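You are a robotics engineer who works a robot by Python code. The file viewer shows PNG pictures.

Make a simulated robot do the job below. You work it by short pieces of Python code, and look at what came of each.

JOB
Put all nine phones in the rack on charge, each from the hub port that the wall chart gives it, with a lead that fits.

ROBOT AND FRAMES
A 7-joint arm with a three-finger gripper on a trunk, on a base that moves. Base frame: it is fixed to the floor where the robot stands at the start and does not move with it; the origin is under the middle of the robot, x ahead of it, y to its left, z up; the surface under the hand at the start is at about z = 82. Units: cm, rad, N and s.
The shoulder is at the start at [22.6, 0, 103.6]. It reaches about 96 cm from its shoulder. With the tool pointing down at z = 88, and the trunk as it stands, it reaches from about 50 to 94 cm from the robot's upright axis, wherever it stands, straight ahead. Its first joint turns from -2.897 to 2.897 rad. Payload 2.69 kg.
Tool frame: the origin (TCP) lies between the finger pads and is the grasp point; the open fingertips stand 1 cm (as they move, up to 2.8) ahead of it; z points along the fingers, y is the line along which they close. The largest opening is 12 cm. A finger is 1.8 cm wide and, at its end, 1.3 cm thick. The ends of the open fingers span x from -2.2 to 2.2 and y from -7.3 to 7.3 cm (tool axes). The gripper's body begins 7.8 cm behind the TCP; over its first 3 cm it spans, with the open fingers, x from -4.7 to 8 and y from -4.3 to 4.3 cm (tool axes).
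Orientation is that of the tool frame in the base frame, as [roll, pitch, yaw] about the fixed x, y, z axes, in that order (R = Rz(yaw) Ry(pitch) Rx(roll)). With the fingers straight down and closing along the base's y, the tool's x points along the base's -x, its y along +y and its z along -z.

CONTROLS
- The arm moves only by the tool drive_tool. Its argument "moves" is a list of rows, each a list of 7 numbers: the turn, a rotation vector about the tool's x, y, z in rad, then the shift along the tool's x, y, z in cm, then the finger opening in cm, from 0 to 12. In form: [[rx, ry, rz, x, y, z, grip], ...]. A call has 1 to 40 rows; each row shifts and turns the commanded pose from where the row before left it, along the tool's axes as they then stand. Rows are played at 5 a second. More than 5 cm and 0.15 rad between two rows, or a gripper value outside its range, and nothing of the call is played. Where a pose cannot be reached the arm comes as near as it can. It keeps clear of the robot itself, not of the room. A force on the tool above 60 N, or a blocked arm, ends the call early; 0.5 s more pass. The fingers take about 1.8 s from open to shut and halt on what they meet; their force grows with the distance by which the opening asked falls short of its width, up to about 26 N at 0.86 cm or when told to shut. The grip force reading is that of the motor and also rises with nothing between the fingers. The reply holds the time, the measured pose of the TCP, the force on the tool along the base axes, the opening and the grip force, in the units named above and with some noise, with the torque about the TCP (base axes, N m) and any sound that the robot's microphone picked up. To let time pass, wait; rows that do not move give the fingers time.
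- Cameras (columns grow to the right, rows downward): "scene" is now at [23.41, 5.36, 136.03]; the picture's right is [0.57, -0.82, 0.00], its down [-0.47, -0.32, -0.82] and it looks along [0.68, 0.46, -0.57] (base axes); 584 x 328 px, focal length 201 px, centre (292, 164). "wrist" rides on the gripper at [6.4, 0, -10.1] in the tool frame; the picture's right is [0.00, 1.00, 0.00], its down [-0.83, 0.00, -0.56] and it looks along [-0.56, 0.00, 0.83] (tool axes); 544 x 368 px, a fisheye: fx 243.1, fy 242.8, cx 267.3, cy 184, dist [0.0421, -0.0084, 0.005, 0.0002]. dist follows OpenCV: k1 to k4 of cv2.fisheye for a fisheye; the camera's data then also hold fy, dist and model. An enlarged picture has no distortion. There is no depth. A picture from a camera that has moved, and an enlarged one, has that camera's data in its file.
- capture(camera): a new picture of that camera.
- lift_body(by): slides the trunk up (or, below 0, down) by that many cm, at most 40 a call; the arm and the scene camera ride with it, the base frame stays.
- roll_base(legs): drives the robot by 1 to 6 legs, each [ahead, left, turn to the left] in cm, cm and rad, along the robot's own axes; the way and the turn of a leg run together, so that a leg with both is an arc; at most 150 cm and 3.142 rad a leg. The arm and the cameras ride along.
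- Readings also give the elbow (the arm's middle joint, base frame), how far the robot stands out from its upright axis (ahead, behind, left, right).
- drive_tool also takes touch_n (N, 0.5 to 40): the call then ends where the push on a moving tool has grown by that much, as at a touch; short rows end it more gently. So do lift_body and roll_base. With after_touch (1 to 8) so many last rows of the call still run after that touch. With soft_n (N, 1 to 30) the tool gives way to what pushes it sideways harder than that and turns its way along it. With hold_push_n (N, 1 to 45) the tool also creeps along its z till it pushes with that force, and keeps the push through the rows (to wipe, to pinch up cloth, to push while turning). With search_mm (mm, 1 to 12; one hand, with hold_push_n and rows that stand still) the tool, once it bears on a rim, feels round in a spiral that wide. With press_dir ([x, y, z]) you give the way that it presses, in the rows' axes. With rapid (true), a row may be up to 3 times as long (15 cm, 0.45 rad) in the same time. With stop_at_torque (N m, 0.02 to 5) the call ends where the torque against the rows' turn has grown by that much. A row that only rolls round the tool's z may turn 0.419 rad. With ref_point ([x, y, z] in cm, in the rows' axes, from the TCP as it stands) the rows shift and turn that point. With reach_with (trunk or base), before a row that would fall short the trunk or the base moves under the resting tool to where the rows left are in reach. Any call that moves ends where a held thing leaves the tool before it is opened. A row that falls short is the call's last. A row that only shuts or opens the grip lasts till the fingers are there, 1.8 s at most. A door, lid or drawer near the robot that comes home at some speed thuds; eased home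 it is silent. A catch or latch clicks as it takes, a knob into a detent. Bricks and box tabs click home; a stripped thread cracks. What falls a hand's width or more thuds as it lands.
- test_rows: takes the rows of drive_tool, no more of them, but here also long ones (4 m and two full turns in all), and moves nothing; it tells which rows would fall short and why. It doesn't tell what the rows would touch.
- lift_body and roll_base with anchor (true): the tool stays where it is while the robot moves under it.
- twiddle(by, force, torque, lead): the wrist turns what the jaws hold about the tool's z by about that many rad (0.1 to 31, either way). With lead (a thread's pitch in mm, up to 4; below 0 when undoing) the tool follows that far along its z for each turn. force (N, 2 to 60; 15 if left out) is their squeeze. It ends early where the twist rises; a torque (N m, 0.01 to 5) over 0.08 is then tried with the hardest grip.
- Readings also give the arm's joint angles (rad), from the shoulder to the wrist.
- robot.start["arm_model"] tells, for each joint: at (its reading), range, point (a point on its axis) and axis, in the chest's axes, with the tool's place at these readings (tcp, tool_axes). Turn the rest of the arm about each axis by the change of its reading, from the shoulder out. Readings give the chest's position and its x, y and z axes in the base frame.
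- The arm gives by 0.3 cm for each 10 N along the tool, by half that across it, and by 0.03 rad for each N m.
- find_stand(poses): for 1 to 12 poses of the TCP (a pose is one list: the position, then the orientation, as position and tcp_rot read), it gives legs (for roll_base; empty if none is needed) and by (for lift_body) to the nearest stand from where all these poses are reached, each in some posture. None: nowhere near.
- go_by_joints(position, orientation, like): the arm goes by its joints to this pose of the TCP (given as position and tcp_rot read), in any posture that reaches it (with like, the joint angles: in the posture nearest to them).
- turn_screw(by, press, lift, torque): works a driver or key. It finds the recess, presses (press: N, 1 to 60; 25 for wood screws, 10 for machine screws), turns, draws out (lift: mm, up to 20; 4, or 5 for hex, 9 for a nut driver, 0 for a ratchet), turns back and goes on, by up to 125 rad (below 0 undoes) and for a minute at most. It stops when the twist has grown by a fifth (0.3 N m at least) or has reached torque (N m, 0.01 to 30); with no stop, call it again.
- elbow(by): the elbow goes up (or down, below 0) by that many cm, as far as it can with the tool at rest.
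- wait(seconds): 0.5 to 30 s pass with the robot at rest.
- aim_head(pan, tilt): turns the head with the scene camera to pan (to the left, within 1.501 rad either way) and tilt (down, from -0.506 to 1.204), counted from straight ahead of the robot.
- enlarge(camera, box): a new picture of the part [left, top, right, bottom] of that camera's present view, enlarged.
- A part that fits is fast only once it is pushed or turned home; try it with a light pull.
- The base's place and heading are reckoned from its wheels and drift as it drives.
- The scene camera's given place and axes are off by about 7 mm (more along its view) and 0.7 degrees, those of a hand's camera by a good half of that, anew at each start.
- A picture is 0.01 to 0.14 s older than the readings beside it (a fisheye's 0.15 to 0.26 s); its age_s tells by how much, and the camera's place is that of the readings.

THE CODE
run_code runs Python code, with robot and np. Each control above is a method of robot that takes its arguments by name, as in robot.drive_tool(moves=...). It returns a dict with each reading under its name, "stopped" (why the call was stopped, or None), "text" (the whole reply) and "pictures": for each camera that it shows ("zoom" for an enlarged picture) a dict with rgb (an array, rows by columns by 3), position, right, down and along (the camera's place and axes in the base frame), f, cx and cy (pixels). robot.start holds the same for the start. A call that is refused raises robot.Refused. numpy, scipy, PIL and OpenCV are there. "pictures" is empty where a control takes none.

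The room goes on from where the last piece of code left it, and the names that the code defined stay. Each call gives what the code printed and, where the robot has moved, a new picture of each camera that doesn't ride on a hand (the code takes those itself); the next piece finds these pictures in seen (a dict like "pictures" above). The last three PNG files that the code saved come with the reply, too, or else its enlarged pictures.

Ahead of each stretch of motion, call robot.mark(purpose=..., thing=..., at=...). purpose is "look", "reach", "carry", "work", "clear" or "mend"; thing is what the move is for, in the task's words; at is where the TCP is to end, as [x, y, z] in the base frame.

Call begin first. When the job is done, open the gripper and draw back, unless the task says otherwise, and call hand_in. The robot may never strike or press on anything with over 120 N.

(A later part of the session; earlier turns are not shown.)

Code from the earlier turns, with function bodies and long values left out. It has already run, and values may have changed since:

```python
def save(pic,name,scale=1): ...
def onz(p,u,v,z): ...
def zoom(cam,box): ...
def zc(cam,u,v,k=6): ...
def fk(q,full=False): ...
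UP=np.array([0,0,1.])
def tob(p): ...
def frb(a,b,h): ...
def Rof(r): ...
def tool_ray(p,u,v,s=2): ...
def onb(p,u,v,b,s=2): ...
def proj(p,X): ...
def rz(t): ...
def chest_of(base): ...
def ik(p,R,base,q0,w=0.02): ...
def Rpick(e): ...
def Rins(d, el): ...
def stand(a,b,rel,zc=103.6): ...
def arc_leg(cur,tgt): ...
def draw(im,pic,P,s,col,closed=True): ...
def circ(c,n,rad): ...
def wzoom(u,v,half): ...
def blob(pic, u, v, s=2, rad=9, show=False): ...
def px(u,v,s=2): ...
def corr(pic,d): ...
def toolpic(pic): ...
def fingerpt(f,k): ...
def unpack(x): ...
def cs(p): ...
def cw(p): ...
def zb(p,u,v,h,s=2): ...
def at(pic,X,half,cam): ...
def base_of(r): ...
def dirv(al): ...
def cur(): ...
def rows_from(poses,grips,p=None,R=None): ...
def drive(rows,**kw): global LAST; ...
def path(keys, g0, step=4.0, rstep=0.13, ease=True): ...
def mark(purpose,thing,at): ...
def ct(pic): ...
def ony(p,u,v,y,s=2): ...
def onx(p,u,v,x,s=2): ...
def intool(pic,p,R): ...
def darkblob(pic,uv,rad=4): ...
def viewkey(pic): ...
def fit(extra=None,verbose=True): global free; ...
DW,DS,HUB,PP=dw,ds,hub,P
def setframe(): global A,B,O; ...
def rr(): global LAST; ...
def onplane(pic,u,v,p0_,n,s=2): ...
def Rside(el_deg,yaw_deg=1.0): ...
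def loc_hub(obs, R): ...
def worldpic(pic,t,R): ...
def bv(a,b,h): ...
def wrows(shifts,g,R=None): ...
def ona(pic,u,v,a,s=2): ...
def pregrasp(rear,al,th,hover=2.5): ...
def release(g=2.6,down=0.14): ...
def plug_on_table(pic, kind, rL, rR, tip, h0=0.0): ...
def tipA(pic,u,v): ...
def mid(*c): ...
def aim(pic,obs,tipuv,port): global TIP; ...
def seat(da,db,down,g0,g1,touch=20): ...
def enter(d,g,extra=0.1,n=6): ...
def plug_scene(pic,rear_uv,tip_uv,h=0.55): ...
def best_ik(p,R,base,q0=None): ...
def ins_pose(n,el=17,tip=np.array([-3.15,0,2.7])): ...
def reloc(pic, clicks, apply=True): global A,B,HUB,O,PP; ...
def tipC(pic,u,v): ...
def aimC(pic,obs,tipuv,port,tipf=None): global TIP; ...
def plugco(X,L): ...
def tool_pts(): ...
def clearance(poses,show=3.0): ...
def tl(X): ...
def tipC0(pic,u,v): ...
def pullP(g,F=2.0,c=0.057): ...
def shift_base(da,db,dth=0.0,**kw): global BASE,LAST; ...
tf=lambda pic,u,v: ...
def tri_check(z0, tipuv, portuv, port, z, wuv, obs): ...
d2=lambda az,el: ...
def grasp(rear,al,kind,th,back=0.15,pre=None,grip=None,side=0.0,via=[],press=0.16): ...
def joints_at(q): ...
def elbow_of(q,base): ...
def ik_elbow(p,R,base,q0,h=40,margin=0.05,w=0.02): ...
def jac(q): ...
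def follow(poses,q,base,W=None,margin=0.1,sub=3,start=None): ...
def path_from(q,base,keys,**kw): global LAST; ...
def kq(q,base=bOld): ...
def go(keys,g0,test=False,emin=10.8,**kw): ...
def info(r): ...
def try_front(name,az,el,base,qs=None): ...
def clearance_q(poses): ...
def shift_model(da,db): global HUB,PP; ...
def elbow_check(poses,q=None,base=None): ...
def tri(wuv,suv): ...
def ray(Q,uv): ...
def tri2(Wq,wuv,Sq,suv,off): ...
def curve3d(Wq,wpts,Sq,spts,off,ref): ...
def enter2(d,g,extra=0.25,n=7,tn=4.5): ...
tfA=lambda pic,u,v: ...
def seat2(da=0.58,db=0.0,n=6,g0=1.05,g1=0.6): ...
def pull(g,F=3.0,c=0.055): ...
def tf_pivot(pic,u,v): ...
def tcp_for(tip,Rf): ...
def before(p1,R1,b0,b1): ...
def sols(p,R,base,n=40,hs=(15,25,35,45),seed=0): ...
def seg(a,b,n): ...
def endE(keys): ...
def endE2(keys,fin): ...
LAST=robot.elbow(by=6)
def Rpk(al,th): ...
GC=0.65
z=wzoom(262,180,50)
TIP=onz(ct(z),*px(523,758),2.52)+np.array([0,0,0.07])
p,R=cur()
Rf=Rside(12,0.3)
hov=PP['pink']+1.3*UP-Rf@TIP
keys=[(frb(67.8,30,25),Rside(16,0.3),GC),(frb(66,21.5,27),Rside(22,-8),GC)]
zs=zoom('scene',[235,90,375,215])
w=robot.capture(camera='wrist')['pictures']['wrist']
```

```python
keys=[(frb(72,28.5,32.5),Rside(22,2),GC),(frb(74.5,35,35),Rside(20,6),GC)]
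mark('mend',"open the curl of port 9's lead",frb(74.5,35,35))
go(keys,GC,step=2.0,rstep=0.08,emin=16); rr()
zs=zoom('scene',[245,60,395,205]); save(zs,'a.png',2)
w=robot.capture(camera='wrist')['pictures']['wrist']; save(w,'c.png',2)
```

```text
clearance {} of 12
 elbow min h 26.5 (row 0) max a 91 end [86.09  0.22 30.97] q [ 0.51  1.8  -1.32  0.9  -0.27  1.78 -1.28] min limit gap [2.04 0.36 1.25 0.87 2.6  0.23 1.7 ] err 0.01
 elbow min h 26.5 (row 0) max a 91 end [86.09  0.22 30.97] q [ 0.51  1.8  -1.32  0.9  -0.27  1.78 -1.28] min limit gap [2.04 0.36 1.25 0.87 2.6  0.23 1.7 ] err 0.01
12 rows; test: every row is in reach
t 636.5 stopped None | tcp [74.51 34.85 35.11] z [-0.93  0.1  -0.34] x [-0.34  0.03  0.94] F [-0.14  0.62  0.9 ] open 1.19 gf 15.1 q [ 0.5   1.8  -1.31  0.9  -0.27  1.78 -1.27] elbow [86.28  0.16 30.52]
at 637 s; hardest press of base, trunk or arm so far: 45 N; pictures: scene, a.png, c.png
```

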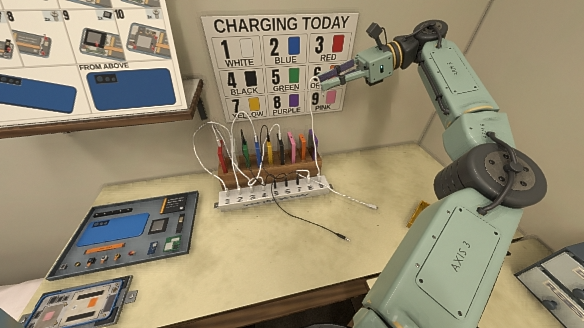

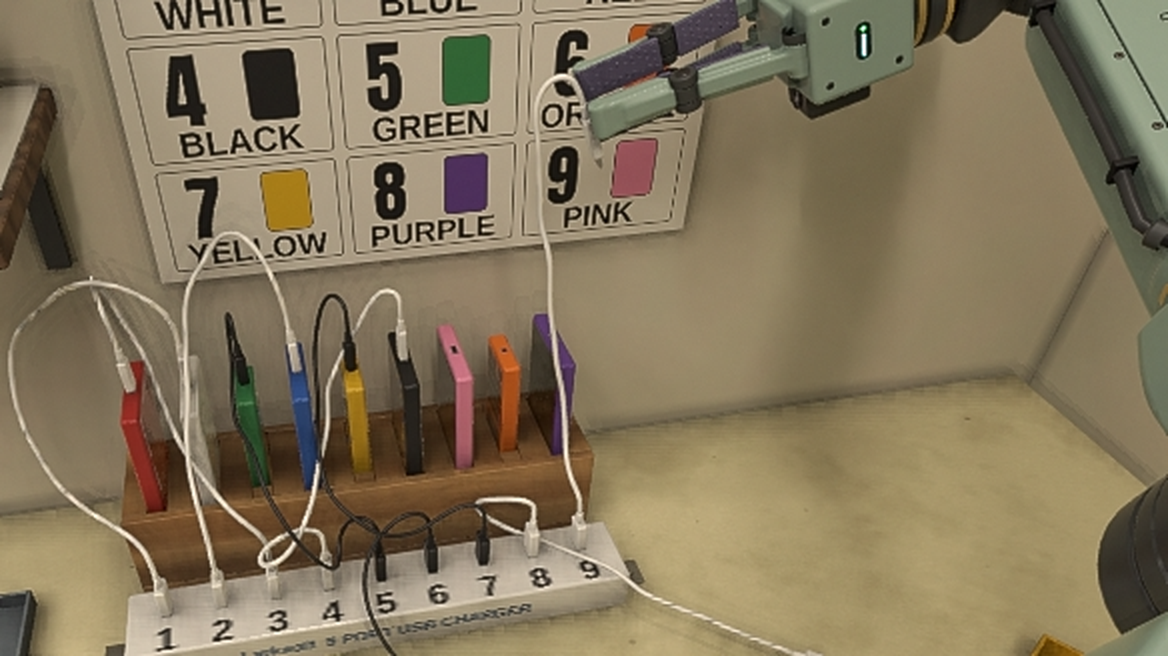

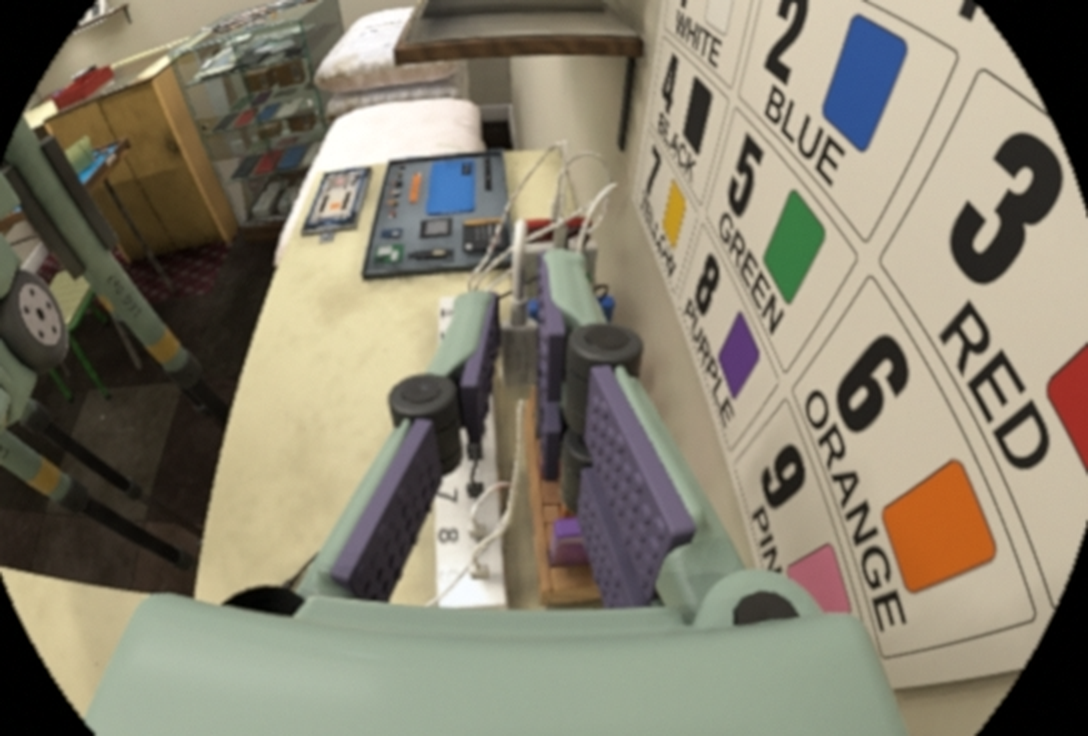

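```python
mark('carry',"small plug of port 9's lead to the pink phone",hov)
keys=[(frb(68,35.5,32),Rside(17,3),GC),(frb(65.3,36.3,27),Rside(13,0.3),GC),(frb(65.8,38,23.5),Rf,GC),(hov+bv(-0.3,-0.3,1.3),Rf,GC)]
go(keys,GC,step=2.0,rstep=0.08,emin=16); rr()
zs=zoom('scene',[255,100,355,195]); save(zs,'a.png',2)
z=wzoom(262,215,75); save(z,'b.png',2)
```

```text
clearance {'wall': (2.4, 11)} of 12
 elbow min h 21.9 (row 11) max a 87 end [84.58  4.58 21.87] q [ 0.38  1.56 -1.39  0.97 -0.31  1.65 -1.44] min limit gap [2.34 0.37 1.18 0.91 2.55 0.25 1.56] err 0.01
 elbow min h 21.9 (row 11) max a 87 end [84.58  4.58 21.87] q [ 0.38  1.56 -1.39  0.97 -0.31  1.65 -1.44] min limit gap [2.34 0.37 1.18 0.91 2.55 0.25 1.56] err 0.01
12 rows; test: every row is in reach
t 639.7 stopped None | tcp [67.35 40.25 21.71] z [-0.98  0.   -0.21] x [-0.21 -0.    0.98] F [ 0.31 -0.51 -0.5 ] open 1.19 gf 15.0 q [ 0.37  1.56 -1.39  0.95 -0.31  1.66 -1.45] elbow [83.98  4.86 21.98]
at 640 s; hardest press of base, trunk or arm so far: 45 N; pictures: scene, a.png, b.png
```

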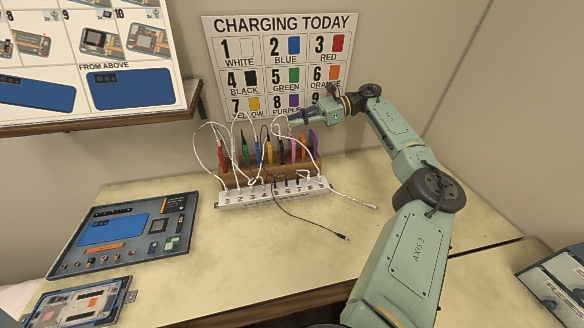

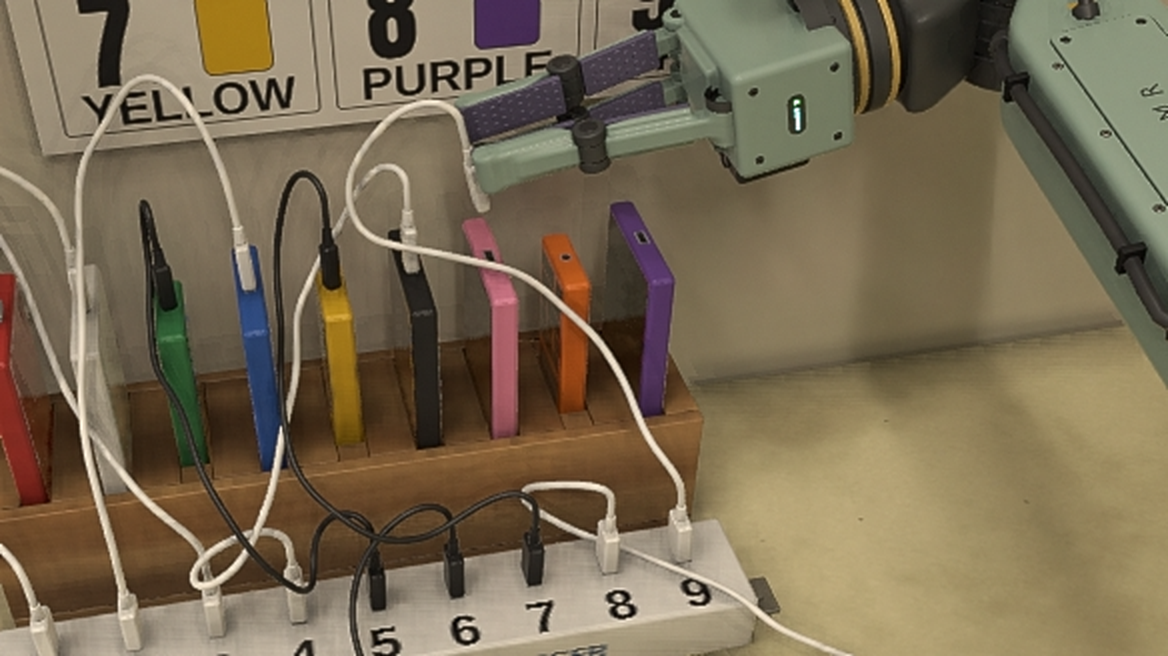

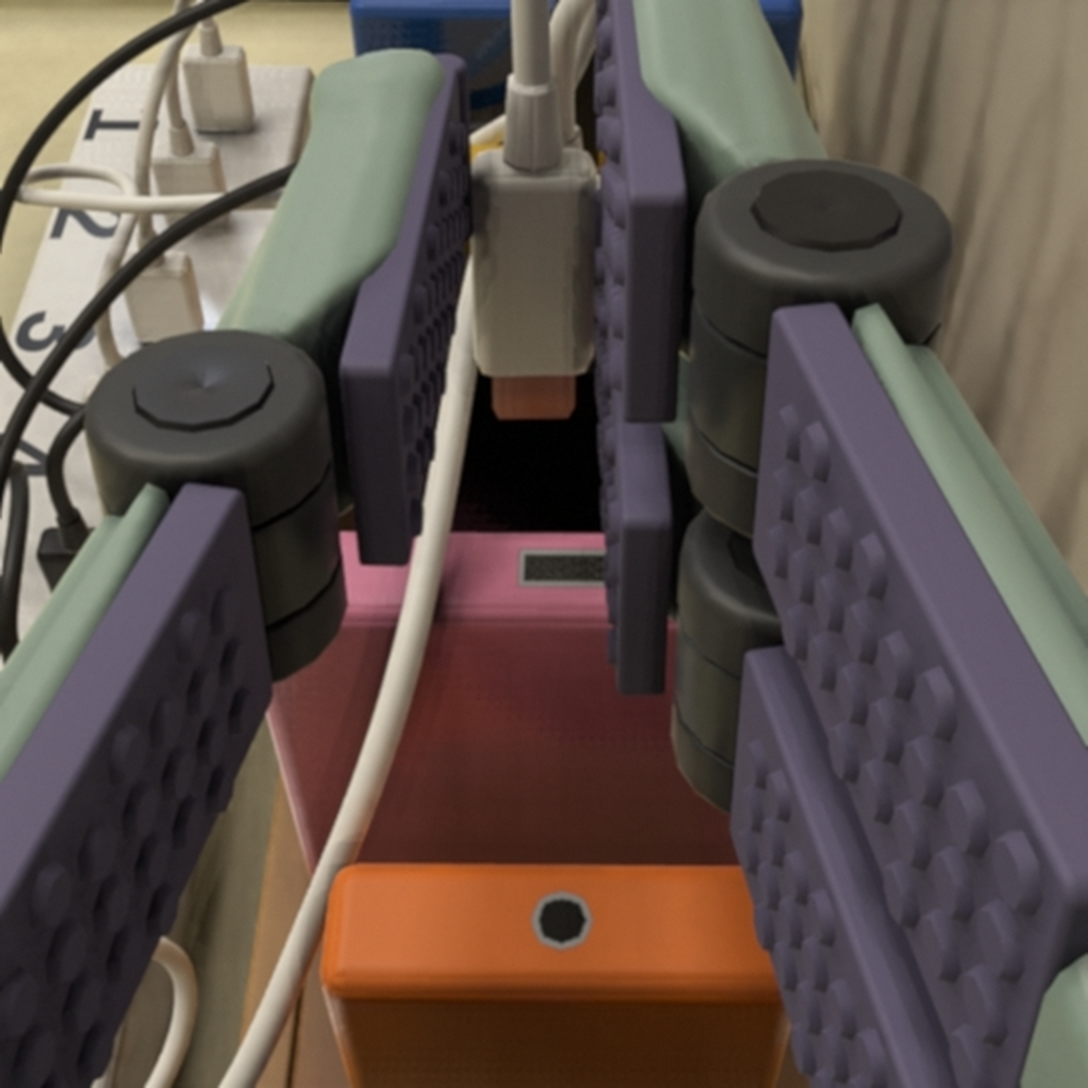

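```python
obs=[(z,px(524,568),'pink_f'),(z,px(562,920),'orange')]
p,R=cur(); t,e_=loc_hub(obs,R); print(tob(t),tob(p),e_)
TIP=onz(ct(z),*px(534,418),2.52)+np.array([0,0,0.07]); d=tob(PP['pink'])-tob(t+R@TIP); print(TIP,d)
drive(wrows([(d[0]*0.5,d[1]*0.5,(d[2]+0.45)*0.35),(d[0]*0.5,d[1]*0.5,(d[2]+0.45)*0.35),(0,0,(d[2]+0.45)*0.2),(0,0,(d[2]+0.45)*0.1),(0,0,0)],GC)); rr(); info(LAST)
z=wzoom(262,200,26); save(z,'b.png',2)
z2=wzoom(262,245,26); save(z2,'c.png',2)
zs=zoom('scene',[284,121,308,137]); save(zs,'a.png',2)
```

```text
[67.5  40.12 21.91] [67.33 40.22 21.75] [-0.32  0.03  0.28 -0.03]
[-2.96 -0.03  2.59] [-0.03  0.3  -2.73]
t 641.3 stopped None | tcp [67.16 40.56 19.41] z [-0.98  0.   -0.21] x [-0.21 -0.    0.98] F [ 0.41 -0.1   0.6 ] open 1.19 gf 15.9 q [ 0.36  1.53 -1.4   0.94 -0.34  1.66 -1.48] elbow [84.46  5.08 20.66]
t 641.8 stopped None | tcp [67.17 40.55 19.43] z [-0.98  0.   -0.21] x [-0.21 -0.    0.98] F [-0.74 -0.33  0.3 ] open 1.19 gf 15.7 q [ 0.36  1.53 -1.4   0.94 -0.34  1.66 -1.47] elbow [84.46  5.08 20.66]
    ['mean force: [0.3, -0.34, -0.13]']
at 642 s; hardest press of base, trunk or arm so far: 45 N; pictures: scene, b.png, c.png, a.png
```

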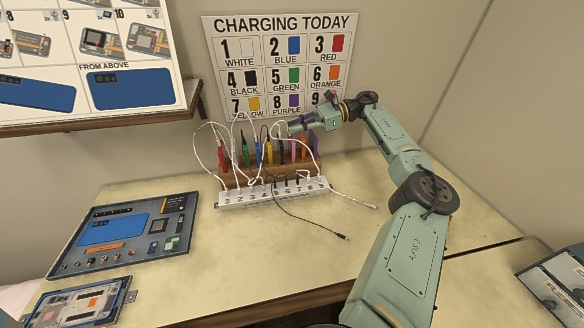

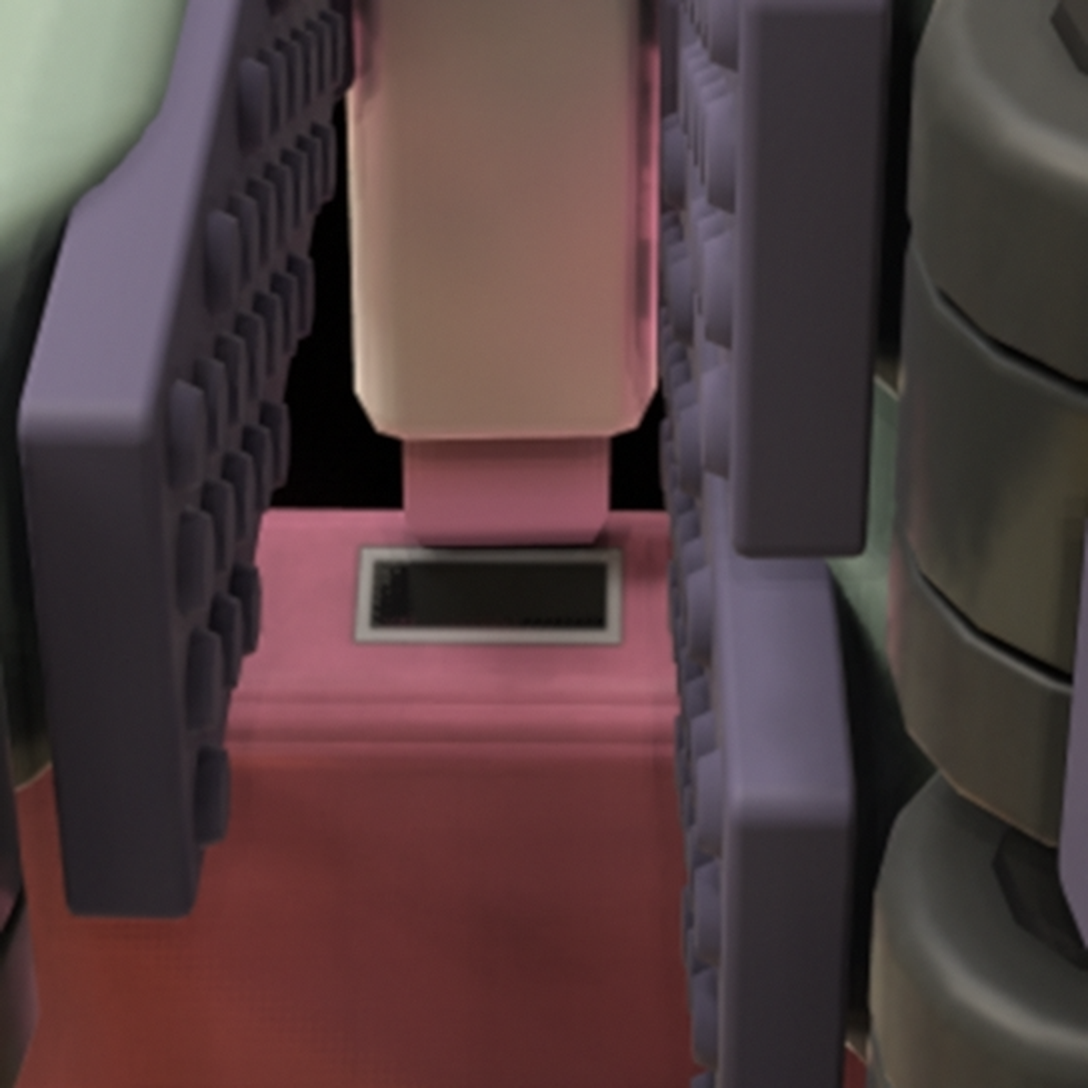

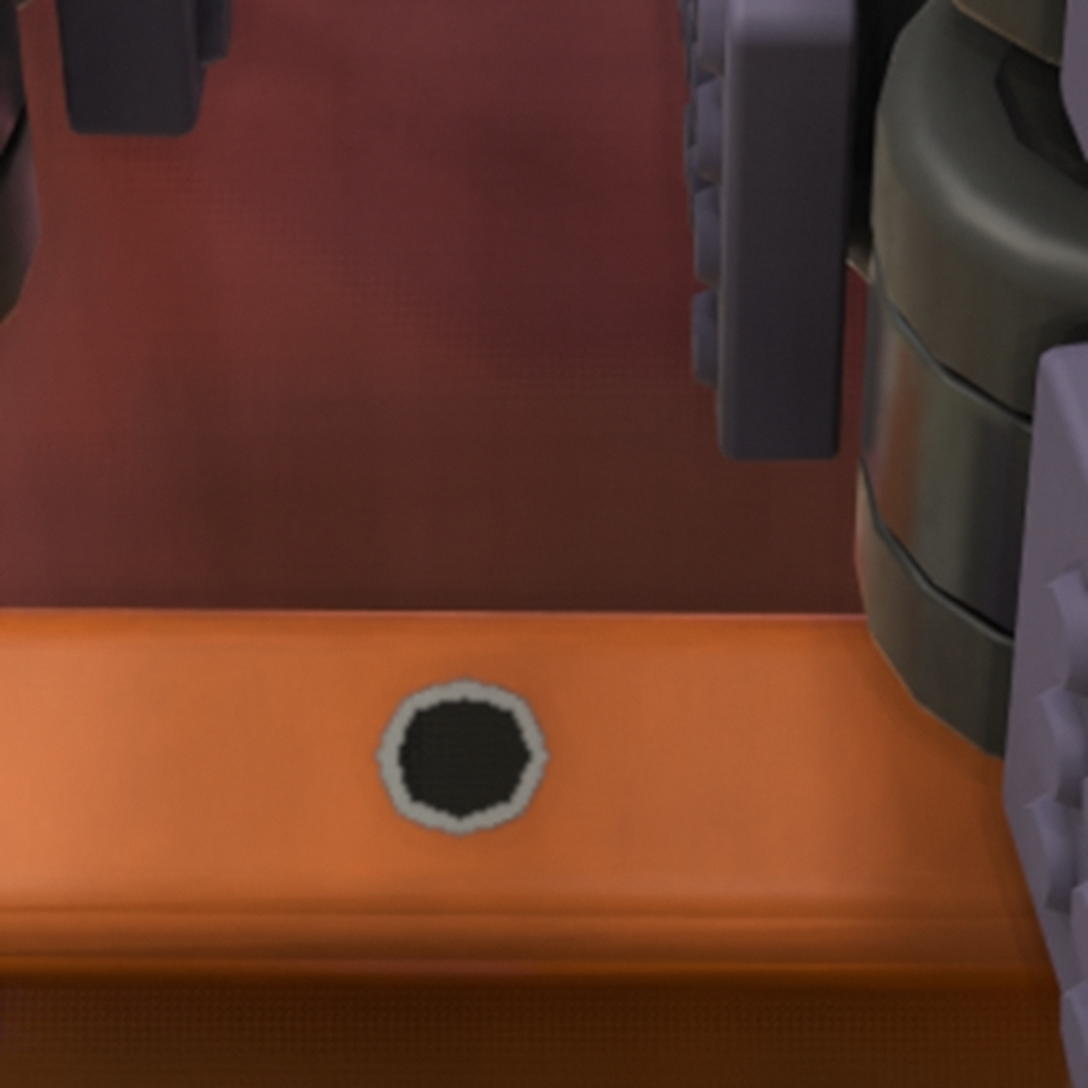

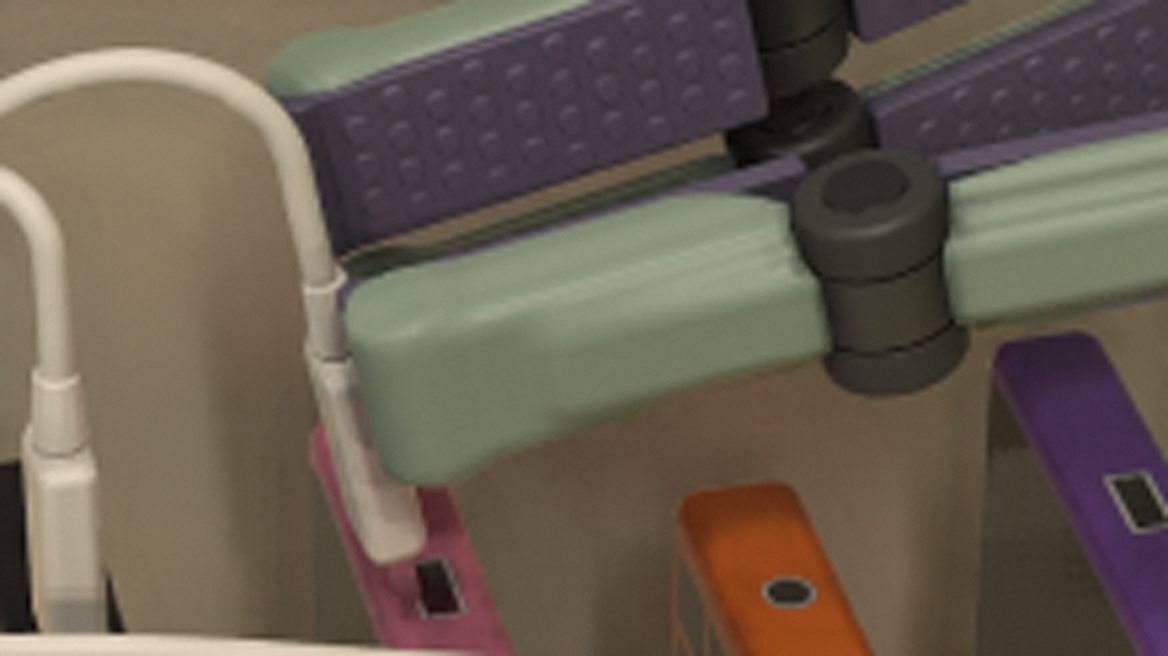

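```python
p,R=cur(); mark('work','small plug into the pink phone',p+bv(0.8,-0.07,-0.75))
drive(wrows([(0.12,-0.03,0.06),(0.18,-0.04,0),(0,0,0)],GC)); rr(); info(LAST)
z=wzoom(262,200,26); save(z,'b.png',2)
zs=zoom('scene',[286,126,304,138]); save(zs,'a.png',2)
```

```text
t 642.6 stopped None | tcp [67.48 40.63 19.62] z [-0.98  0.01 -0.21] x [-0.21 -0.    0.98] F [-0.69  0.17  0.1 ] open 1.23 gf 15.6 q [ 0.36  1.53 -1.4   0.94 -0.34  1.67 -1.48] elbow [84.21  4.91 20.83]
t 643.1 stopped None | tcp [67.48 40.63 19.62] z [-0.98  0.   -0.21] x [-0.21 -0.    0.98] F [-0.79  0.34  1.1 ] open 1.23 gf 15.5 q [ 0.36  1.53 -1.4   0.94 -0.34  1.67 -1.48] elbow [84.21  4.91 20.83]
    ['mean force: [-0.17, 0.16, 0.52]']
at 643 s; hardest press of base, trunk or arm so far: 45 N; pictures: scene, b.png, a.png
```

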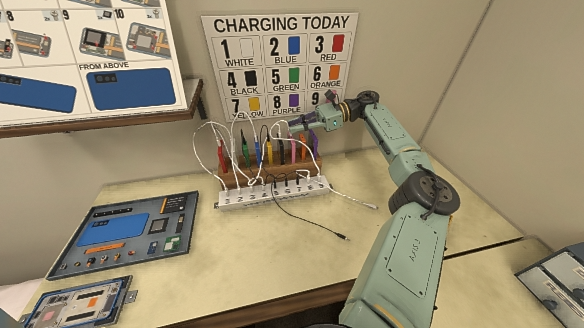

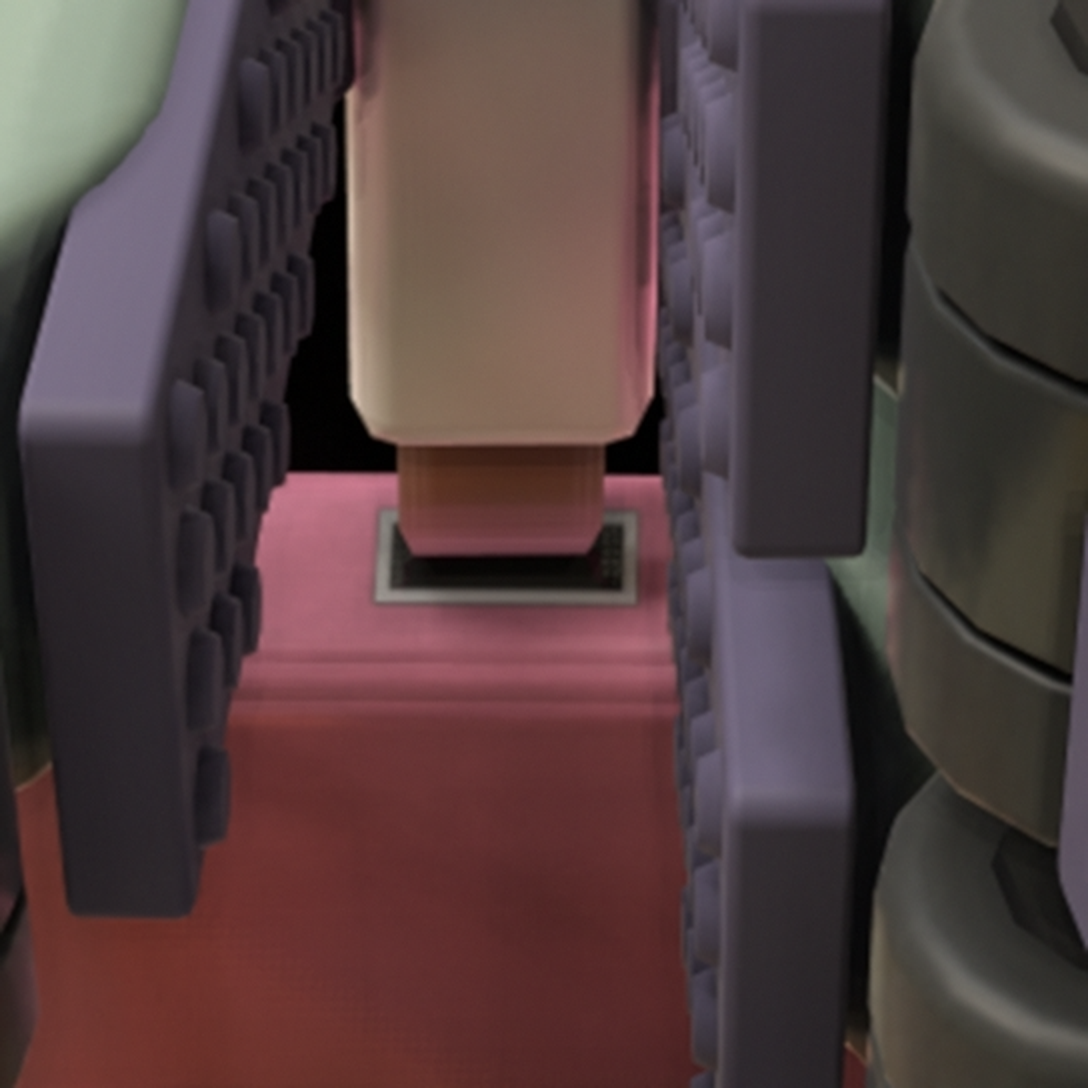

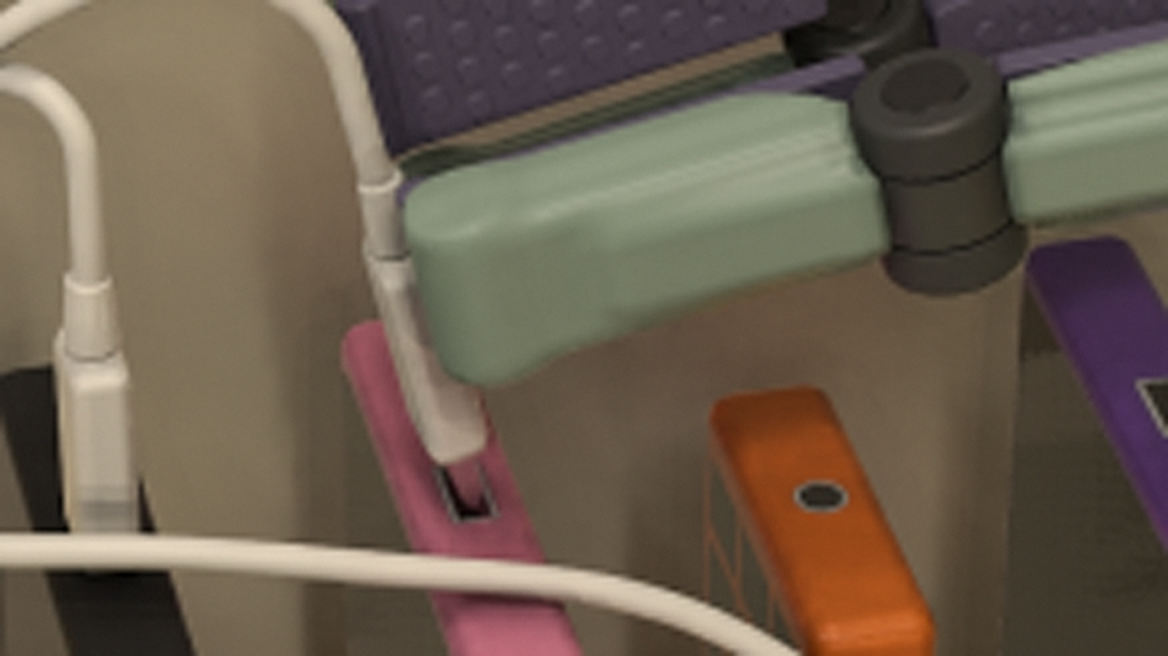

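```python
drive(wrows([(0.0,0.02,-0.1),(0.01,0,-0.1),(0.01,0,-0.1),(0.02,0,-0.1),(0,0,0)],GC)); rr(); info(LAST)
z=wzoom(262,200,26); save(z,'b.png',2)
zs=zoom('scene',[286,126,304,138]); save(zs,'a.png',2)
```

```text
t 644.3 stopped None | tcp [67.6  40.59 19.3 ] z [-0.98  0.01 -0.2 ] x [-0.2  -0.    0.98] F [ 0.1  -0.17  5.1 ] open 1.23 gf 15.5 q [ 0.36  1.53 -1.4   0.94 -0.34  1.67 -1.48] elbow [84.35  4.84 20.6 ]
t 644.8 stopped None | tcp [67.6  40.59 19.29] z [-0.98  0.01 -0.2 ] x [-0.2  -0.    0.98] F [-1.06 -0.17  4.6 ] open 1.23 gf 16.0 q [ 0.36  1.53 -1.4   0.94 -0.34  1.67 -1.48] elbow [84.2   5.05 20.54]
    ['mean force: [0.12, 0.61, 4.86]']
at 645 s; hardest press of base, trunk or arm so far: 45 N; pictures: scene, b.png, a.png
```

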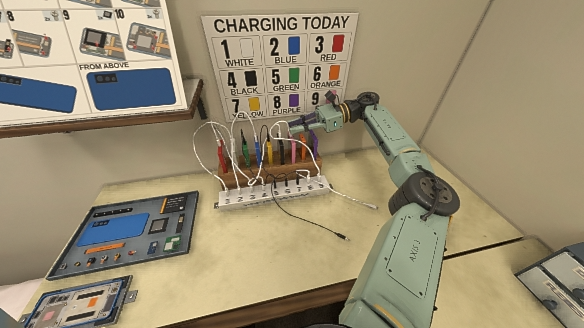

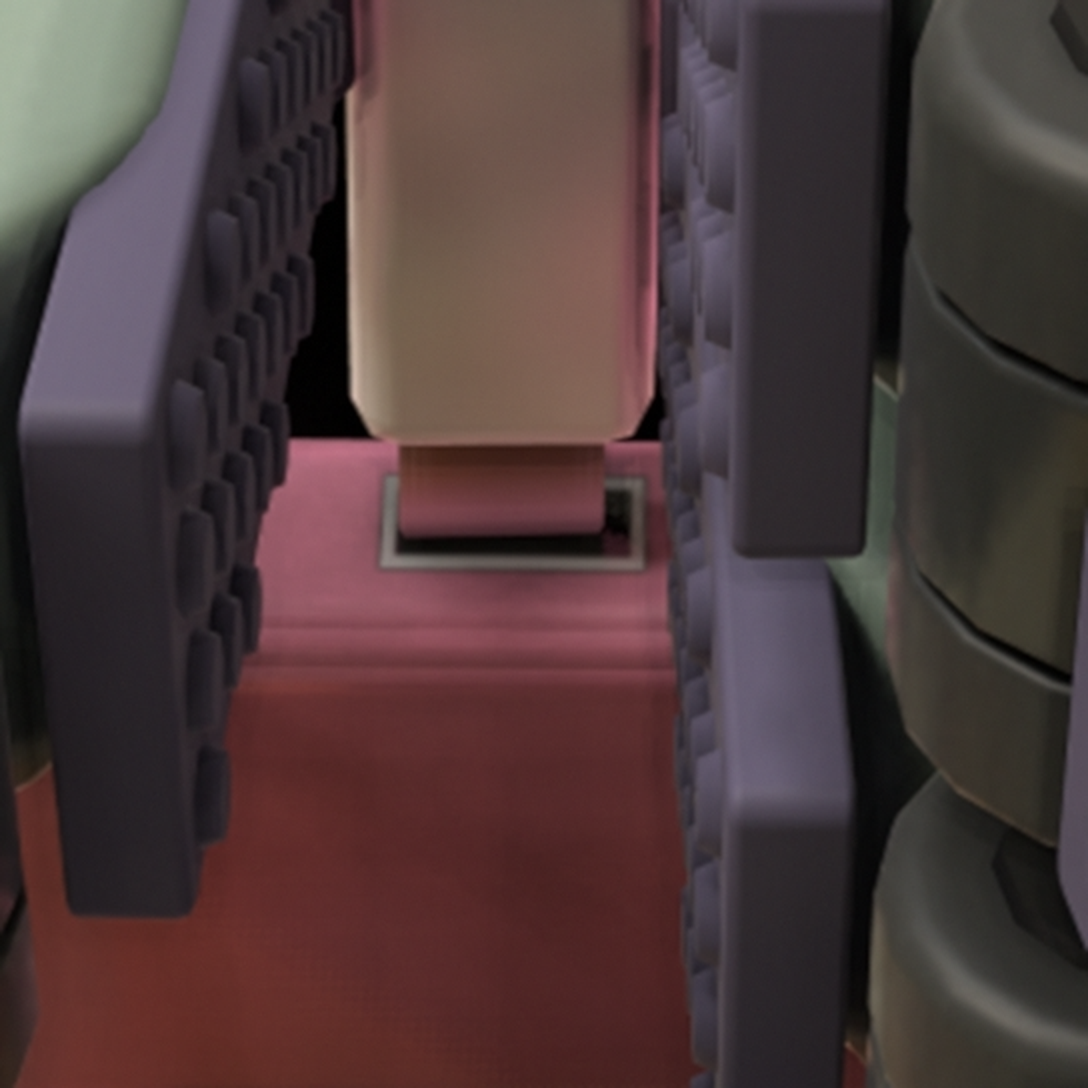

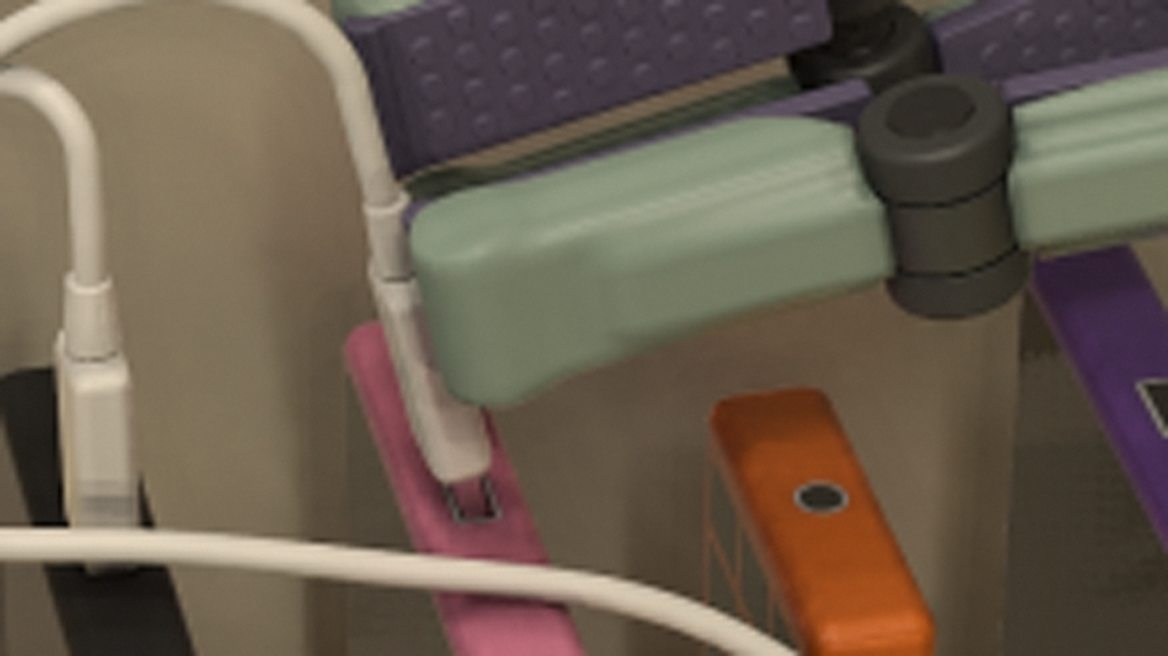

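```python
drive(wrows([(0.13,0.04,-0.02),(0.16,0,-0.04),(0.16,0,-0.05),(0.13,0,-0.05),(0,0,0)],GC)); rr(); info(LAST)
z=wzoom(262,195,30); save(z,'b.png',2)
zs=zoom('scene',[286,126,304,138]); save(zs,'a.png',2)
```

```text
t 645.9 stopped None | tcp [68.13 40.49 19.23] z [-0.98  0.01 -0.2 ] x [-0.2  -0.    0.98] F [-1.06 -0.76  6.1 ] open 1.23 gf 15.8 q [ 0.36  1.52 -1.4   0.92 -0.34  1.68 -1.49] elbow [84.33  4.83 20.54]
t 646.4 stopped None | tcp [68.14 40.5  19.23] z [-0.98  0.   -0.2 ] x [-0.2  -0.    0.98] F [-1.66 -0.53  6.4 ] open 1.21 gf 15.5 q [ 0.36  1.52 -1.4   0.92 -0.34  1.68 -1.49] elbow [84.37  5.16 20.54]
    ['mean force: [-0.72, 0.68, 6.03]']
at 646 s; hardest press of base, trunk or arm so far: 45 N; pictures: scene, b.png, a.png
```

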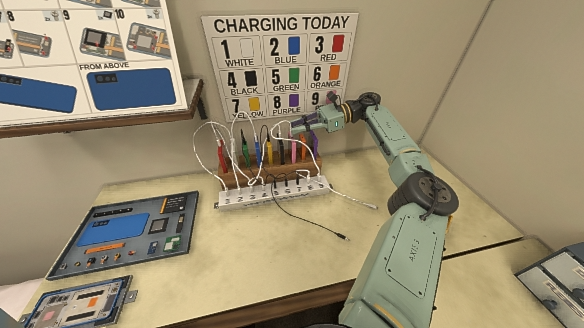

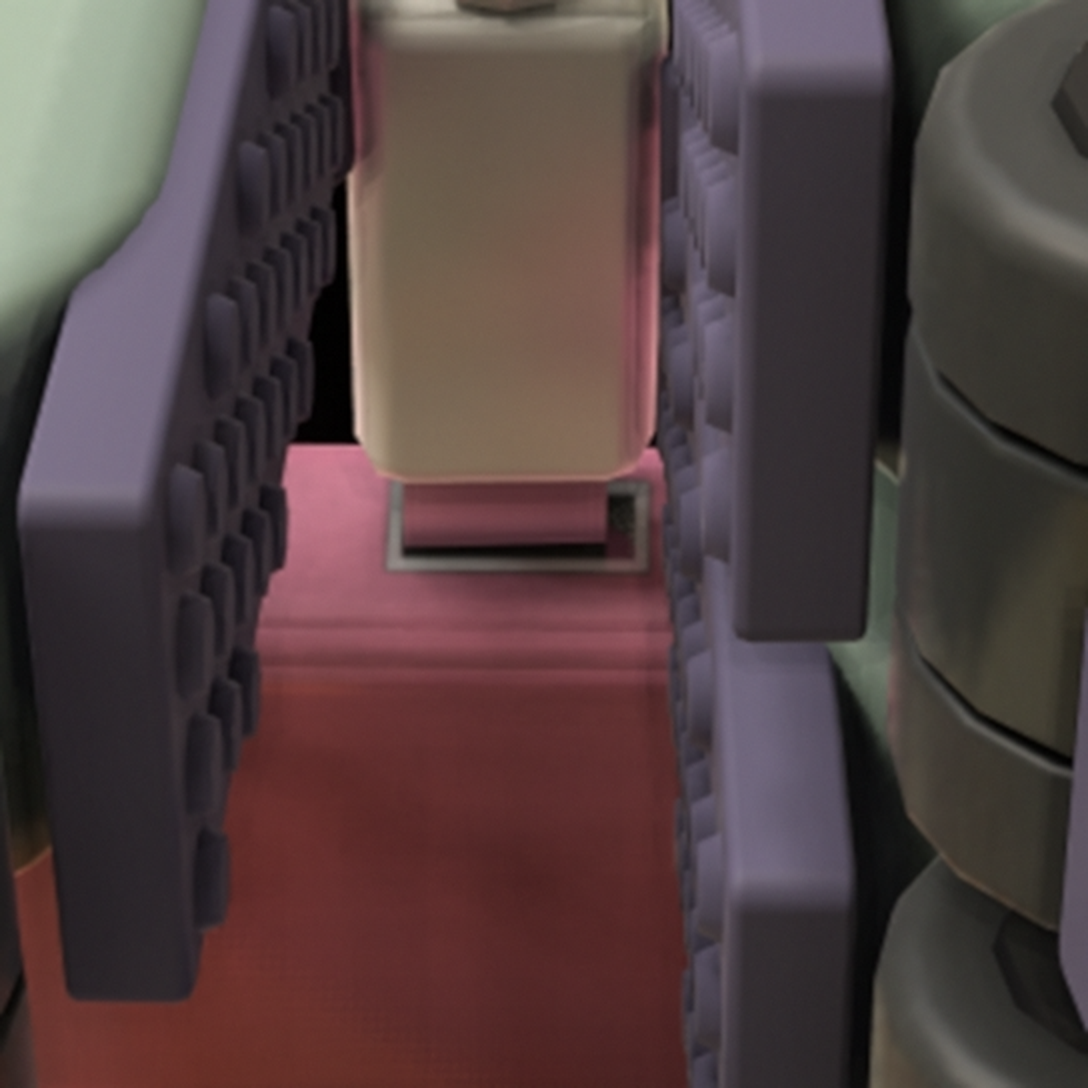

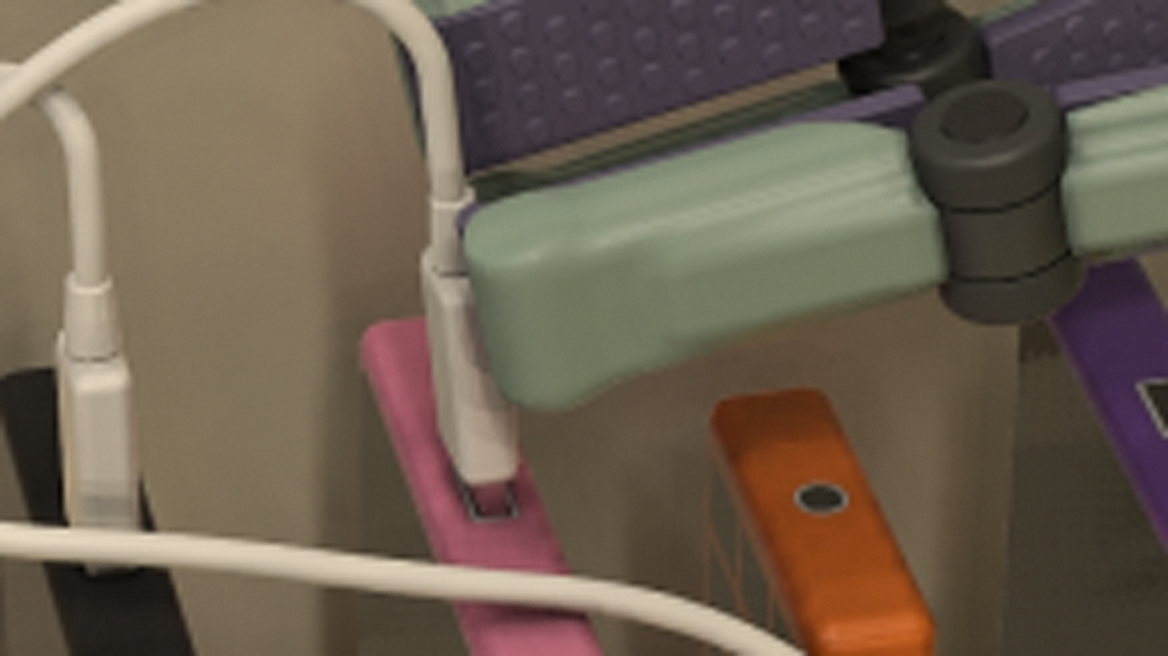

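```python
rows=wrows([(0.13,0.04,-0.03),(0.13,0,-0.04)],GC)+wrows([(0,0,-0.05)]+[(0,0,-0.13)]*5+[(0,0,0)],0.2)
drive(rows,touch_n=9); rr(); info(LAST)
z=wzoom(262,195,30); save(z,'b.png',2)
zs=zoom('scene',[286,126,304,138]); save(zs,'a.png',2)
```

```text
t 648.4 stopped None | tcp [68.67 40.61 18.82] z [-0.98  0.01 -0.2 ] x [-0.2  -0.01  0.98] F [ 2.83  1.12 11.  ] open 1.21 gf 15.2 q [ 0.36  1.52 -1.4   0.89 -0.34  1.7  -1.5 ] elbow [84.11  5.19 20.12]
t 648.9 stopped None | tcp [68.68 40.6  18.8 ] z [-0.98  0.01 -0.2 ] x [-0.2  -0.01  0.98] F [3.03 0.78 9.9 ] open 1.21 gf 23.9 q [ 0.36  1.52 -1.41  0.9  -0.33  1.69 -1.51] elbow [83.94  5.02 20.32]
    ['mean force: [2.77, -1.0, 10.68]']
at 649 s; hardest press of base, trunk or arm so far: 45 N; pictures: scene, b.png, a.png
```

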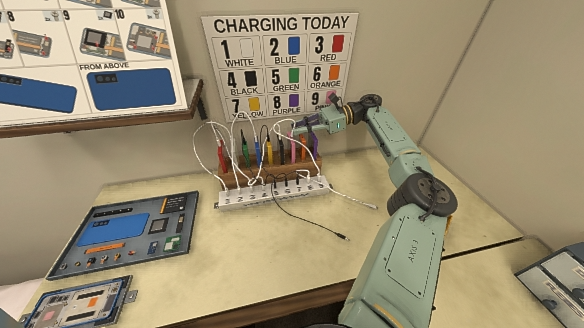

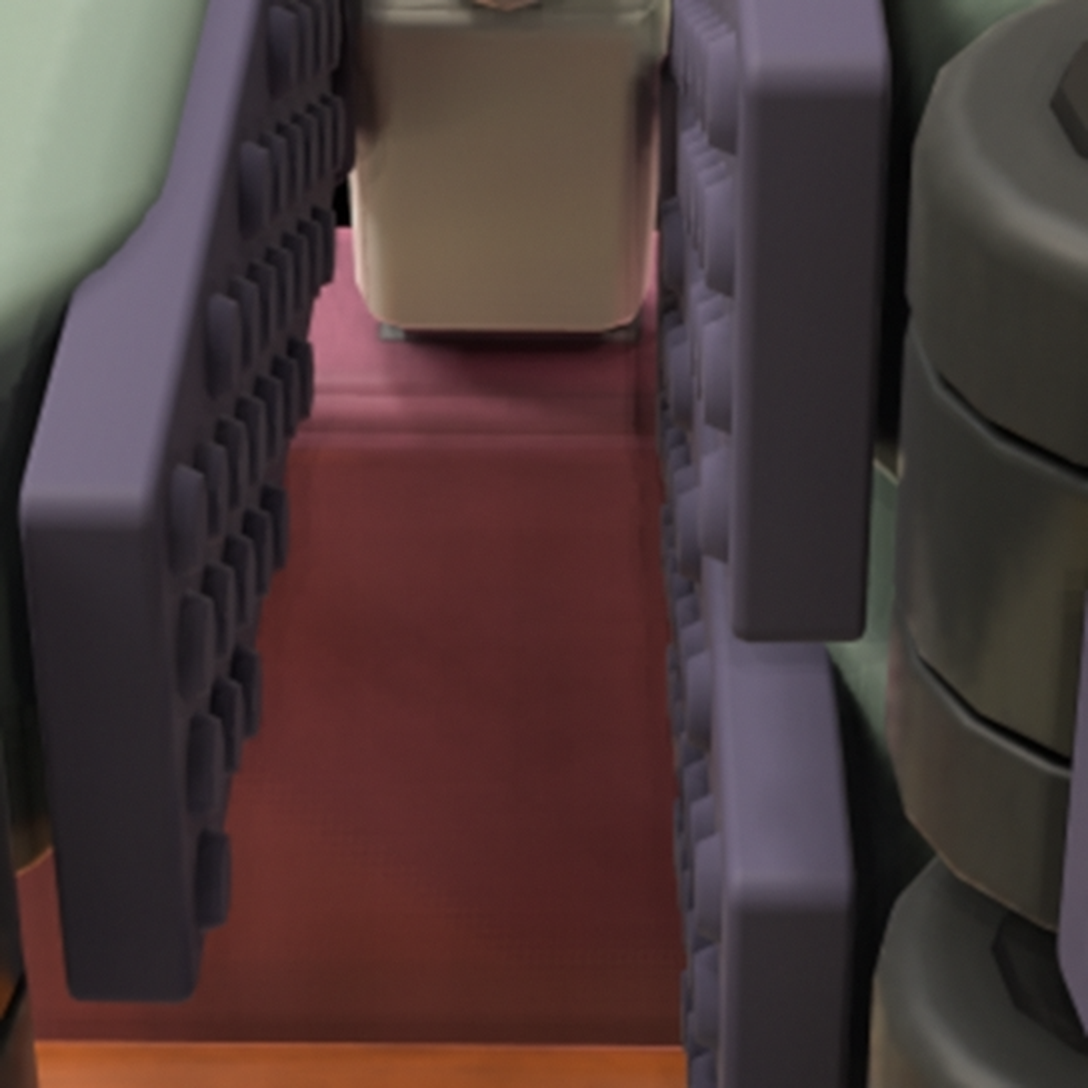

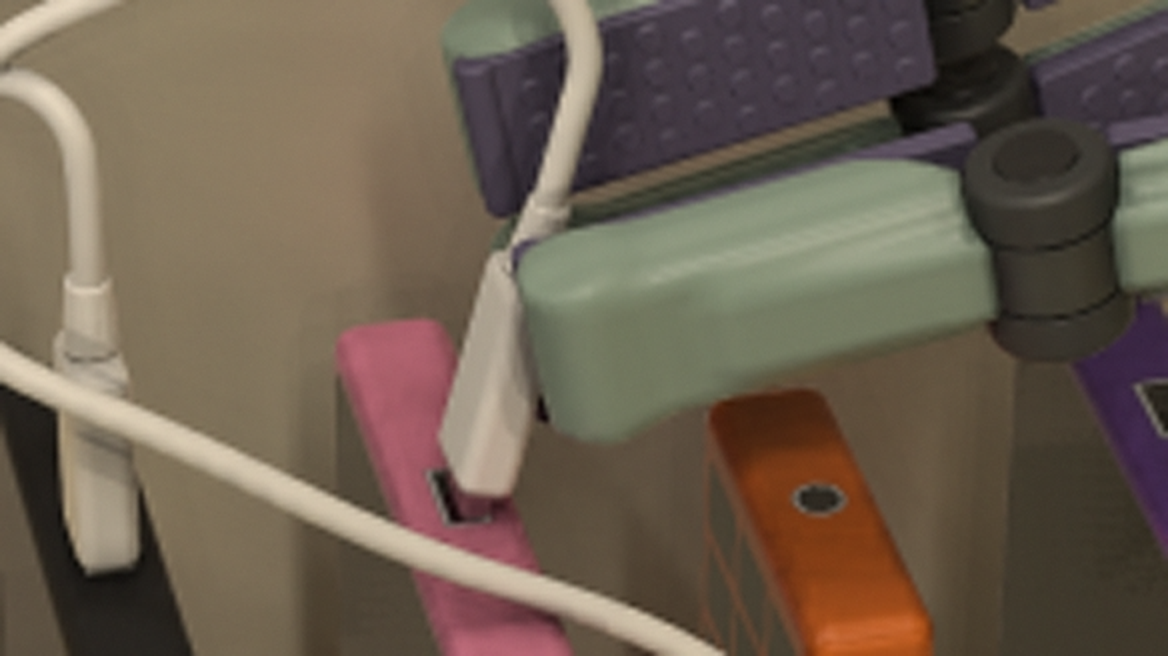

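```python
p,R=cur(); mark('mend','small plug into the pink phone',p+bv(-0.5,0,-0.3))
drive(wrows([(-0.05,0,0.22),(-0.18,0,0.12),(-0.19,0,0.06),(0,0,0)],0.2)); rr(); info(LAST)
z=wzoom(262,195,30); save(z,'b.png',2)
zs=zoom('scene',[286,126,304,138]); save(zs,'a.png',2)
```

```text
t 649.8 stopped None | tcp [68.31 40.64 18.71] z [-0.98  0.01 -0.2 ] x [-0.2  -0.01  0.98] F [3.31 0.71 5.1 ] open 1.27 gf 26.3 q [ 0.36  1.52 -1.42  0.92 -0.33  1.68 -1.5 ] elbow [84.69  5.08 20.69]
t 650.3 stopped None | tcp [68.3  40.64 18.71] z [-0.98  0.01 -0.2 ] x [-0.2  -0.01  0.98] F [3.67 0.69 5.9 ] open 1.27 gf 26.1 q [ 0.36  1.52 -1.42  0.92 -0.33  1.68 -1.5 ] elbow [84.69  5.08 20.69]
    ['mean force: [3.37, -1.39, 5.93]']
at 650 s; hardest press of base, trunk or arm so far: 45 N; pictures: scene, b.png, a.png
```

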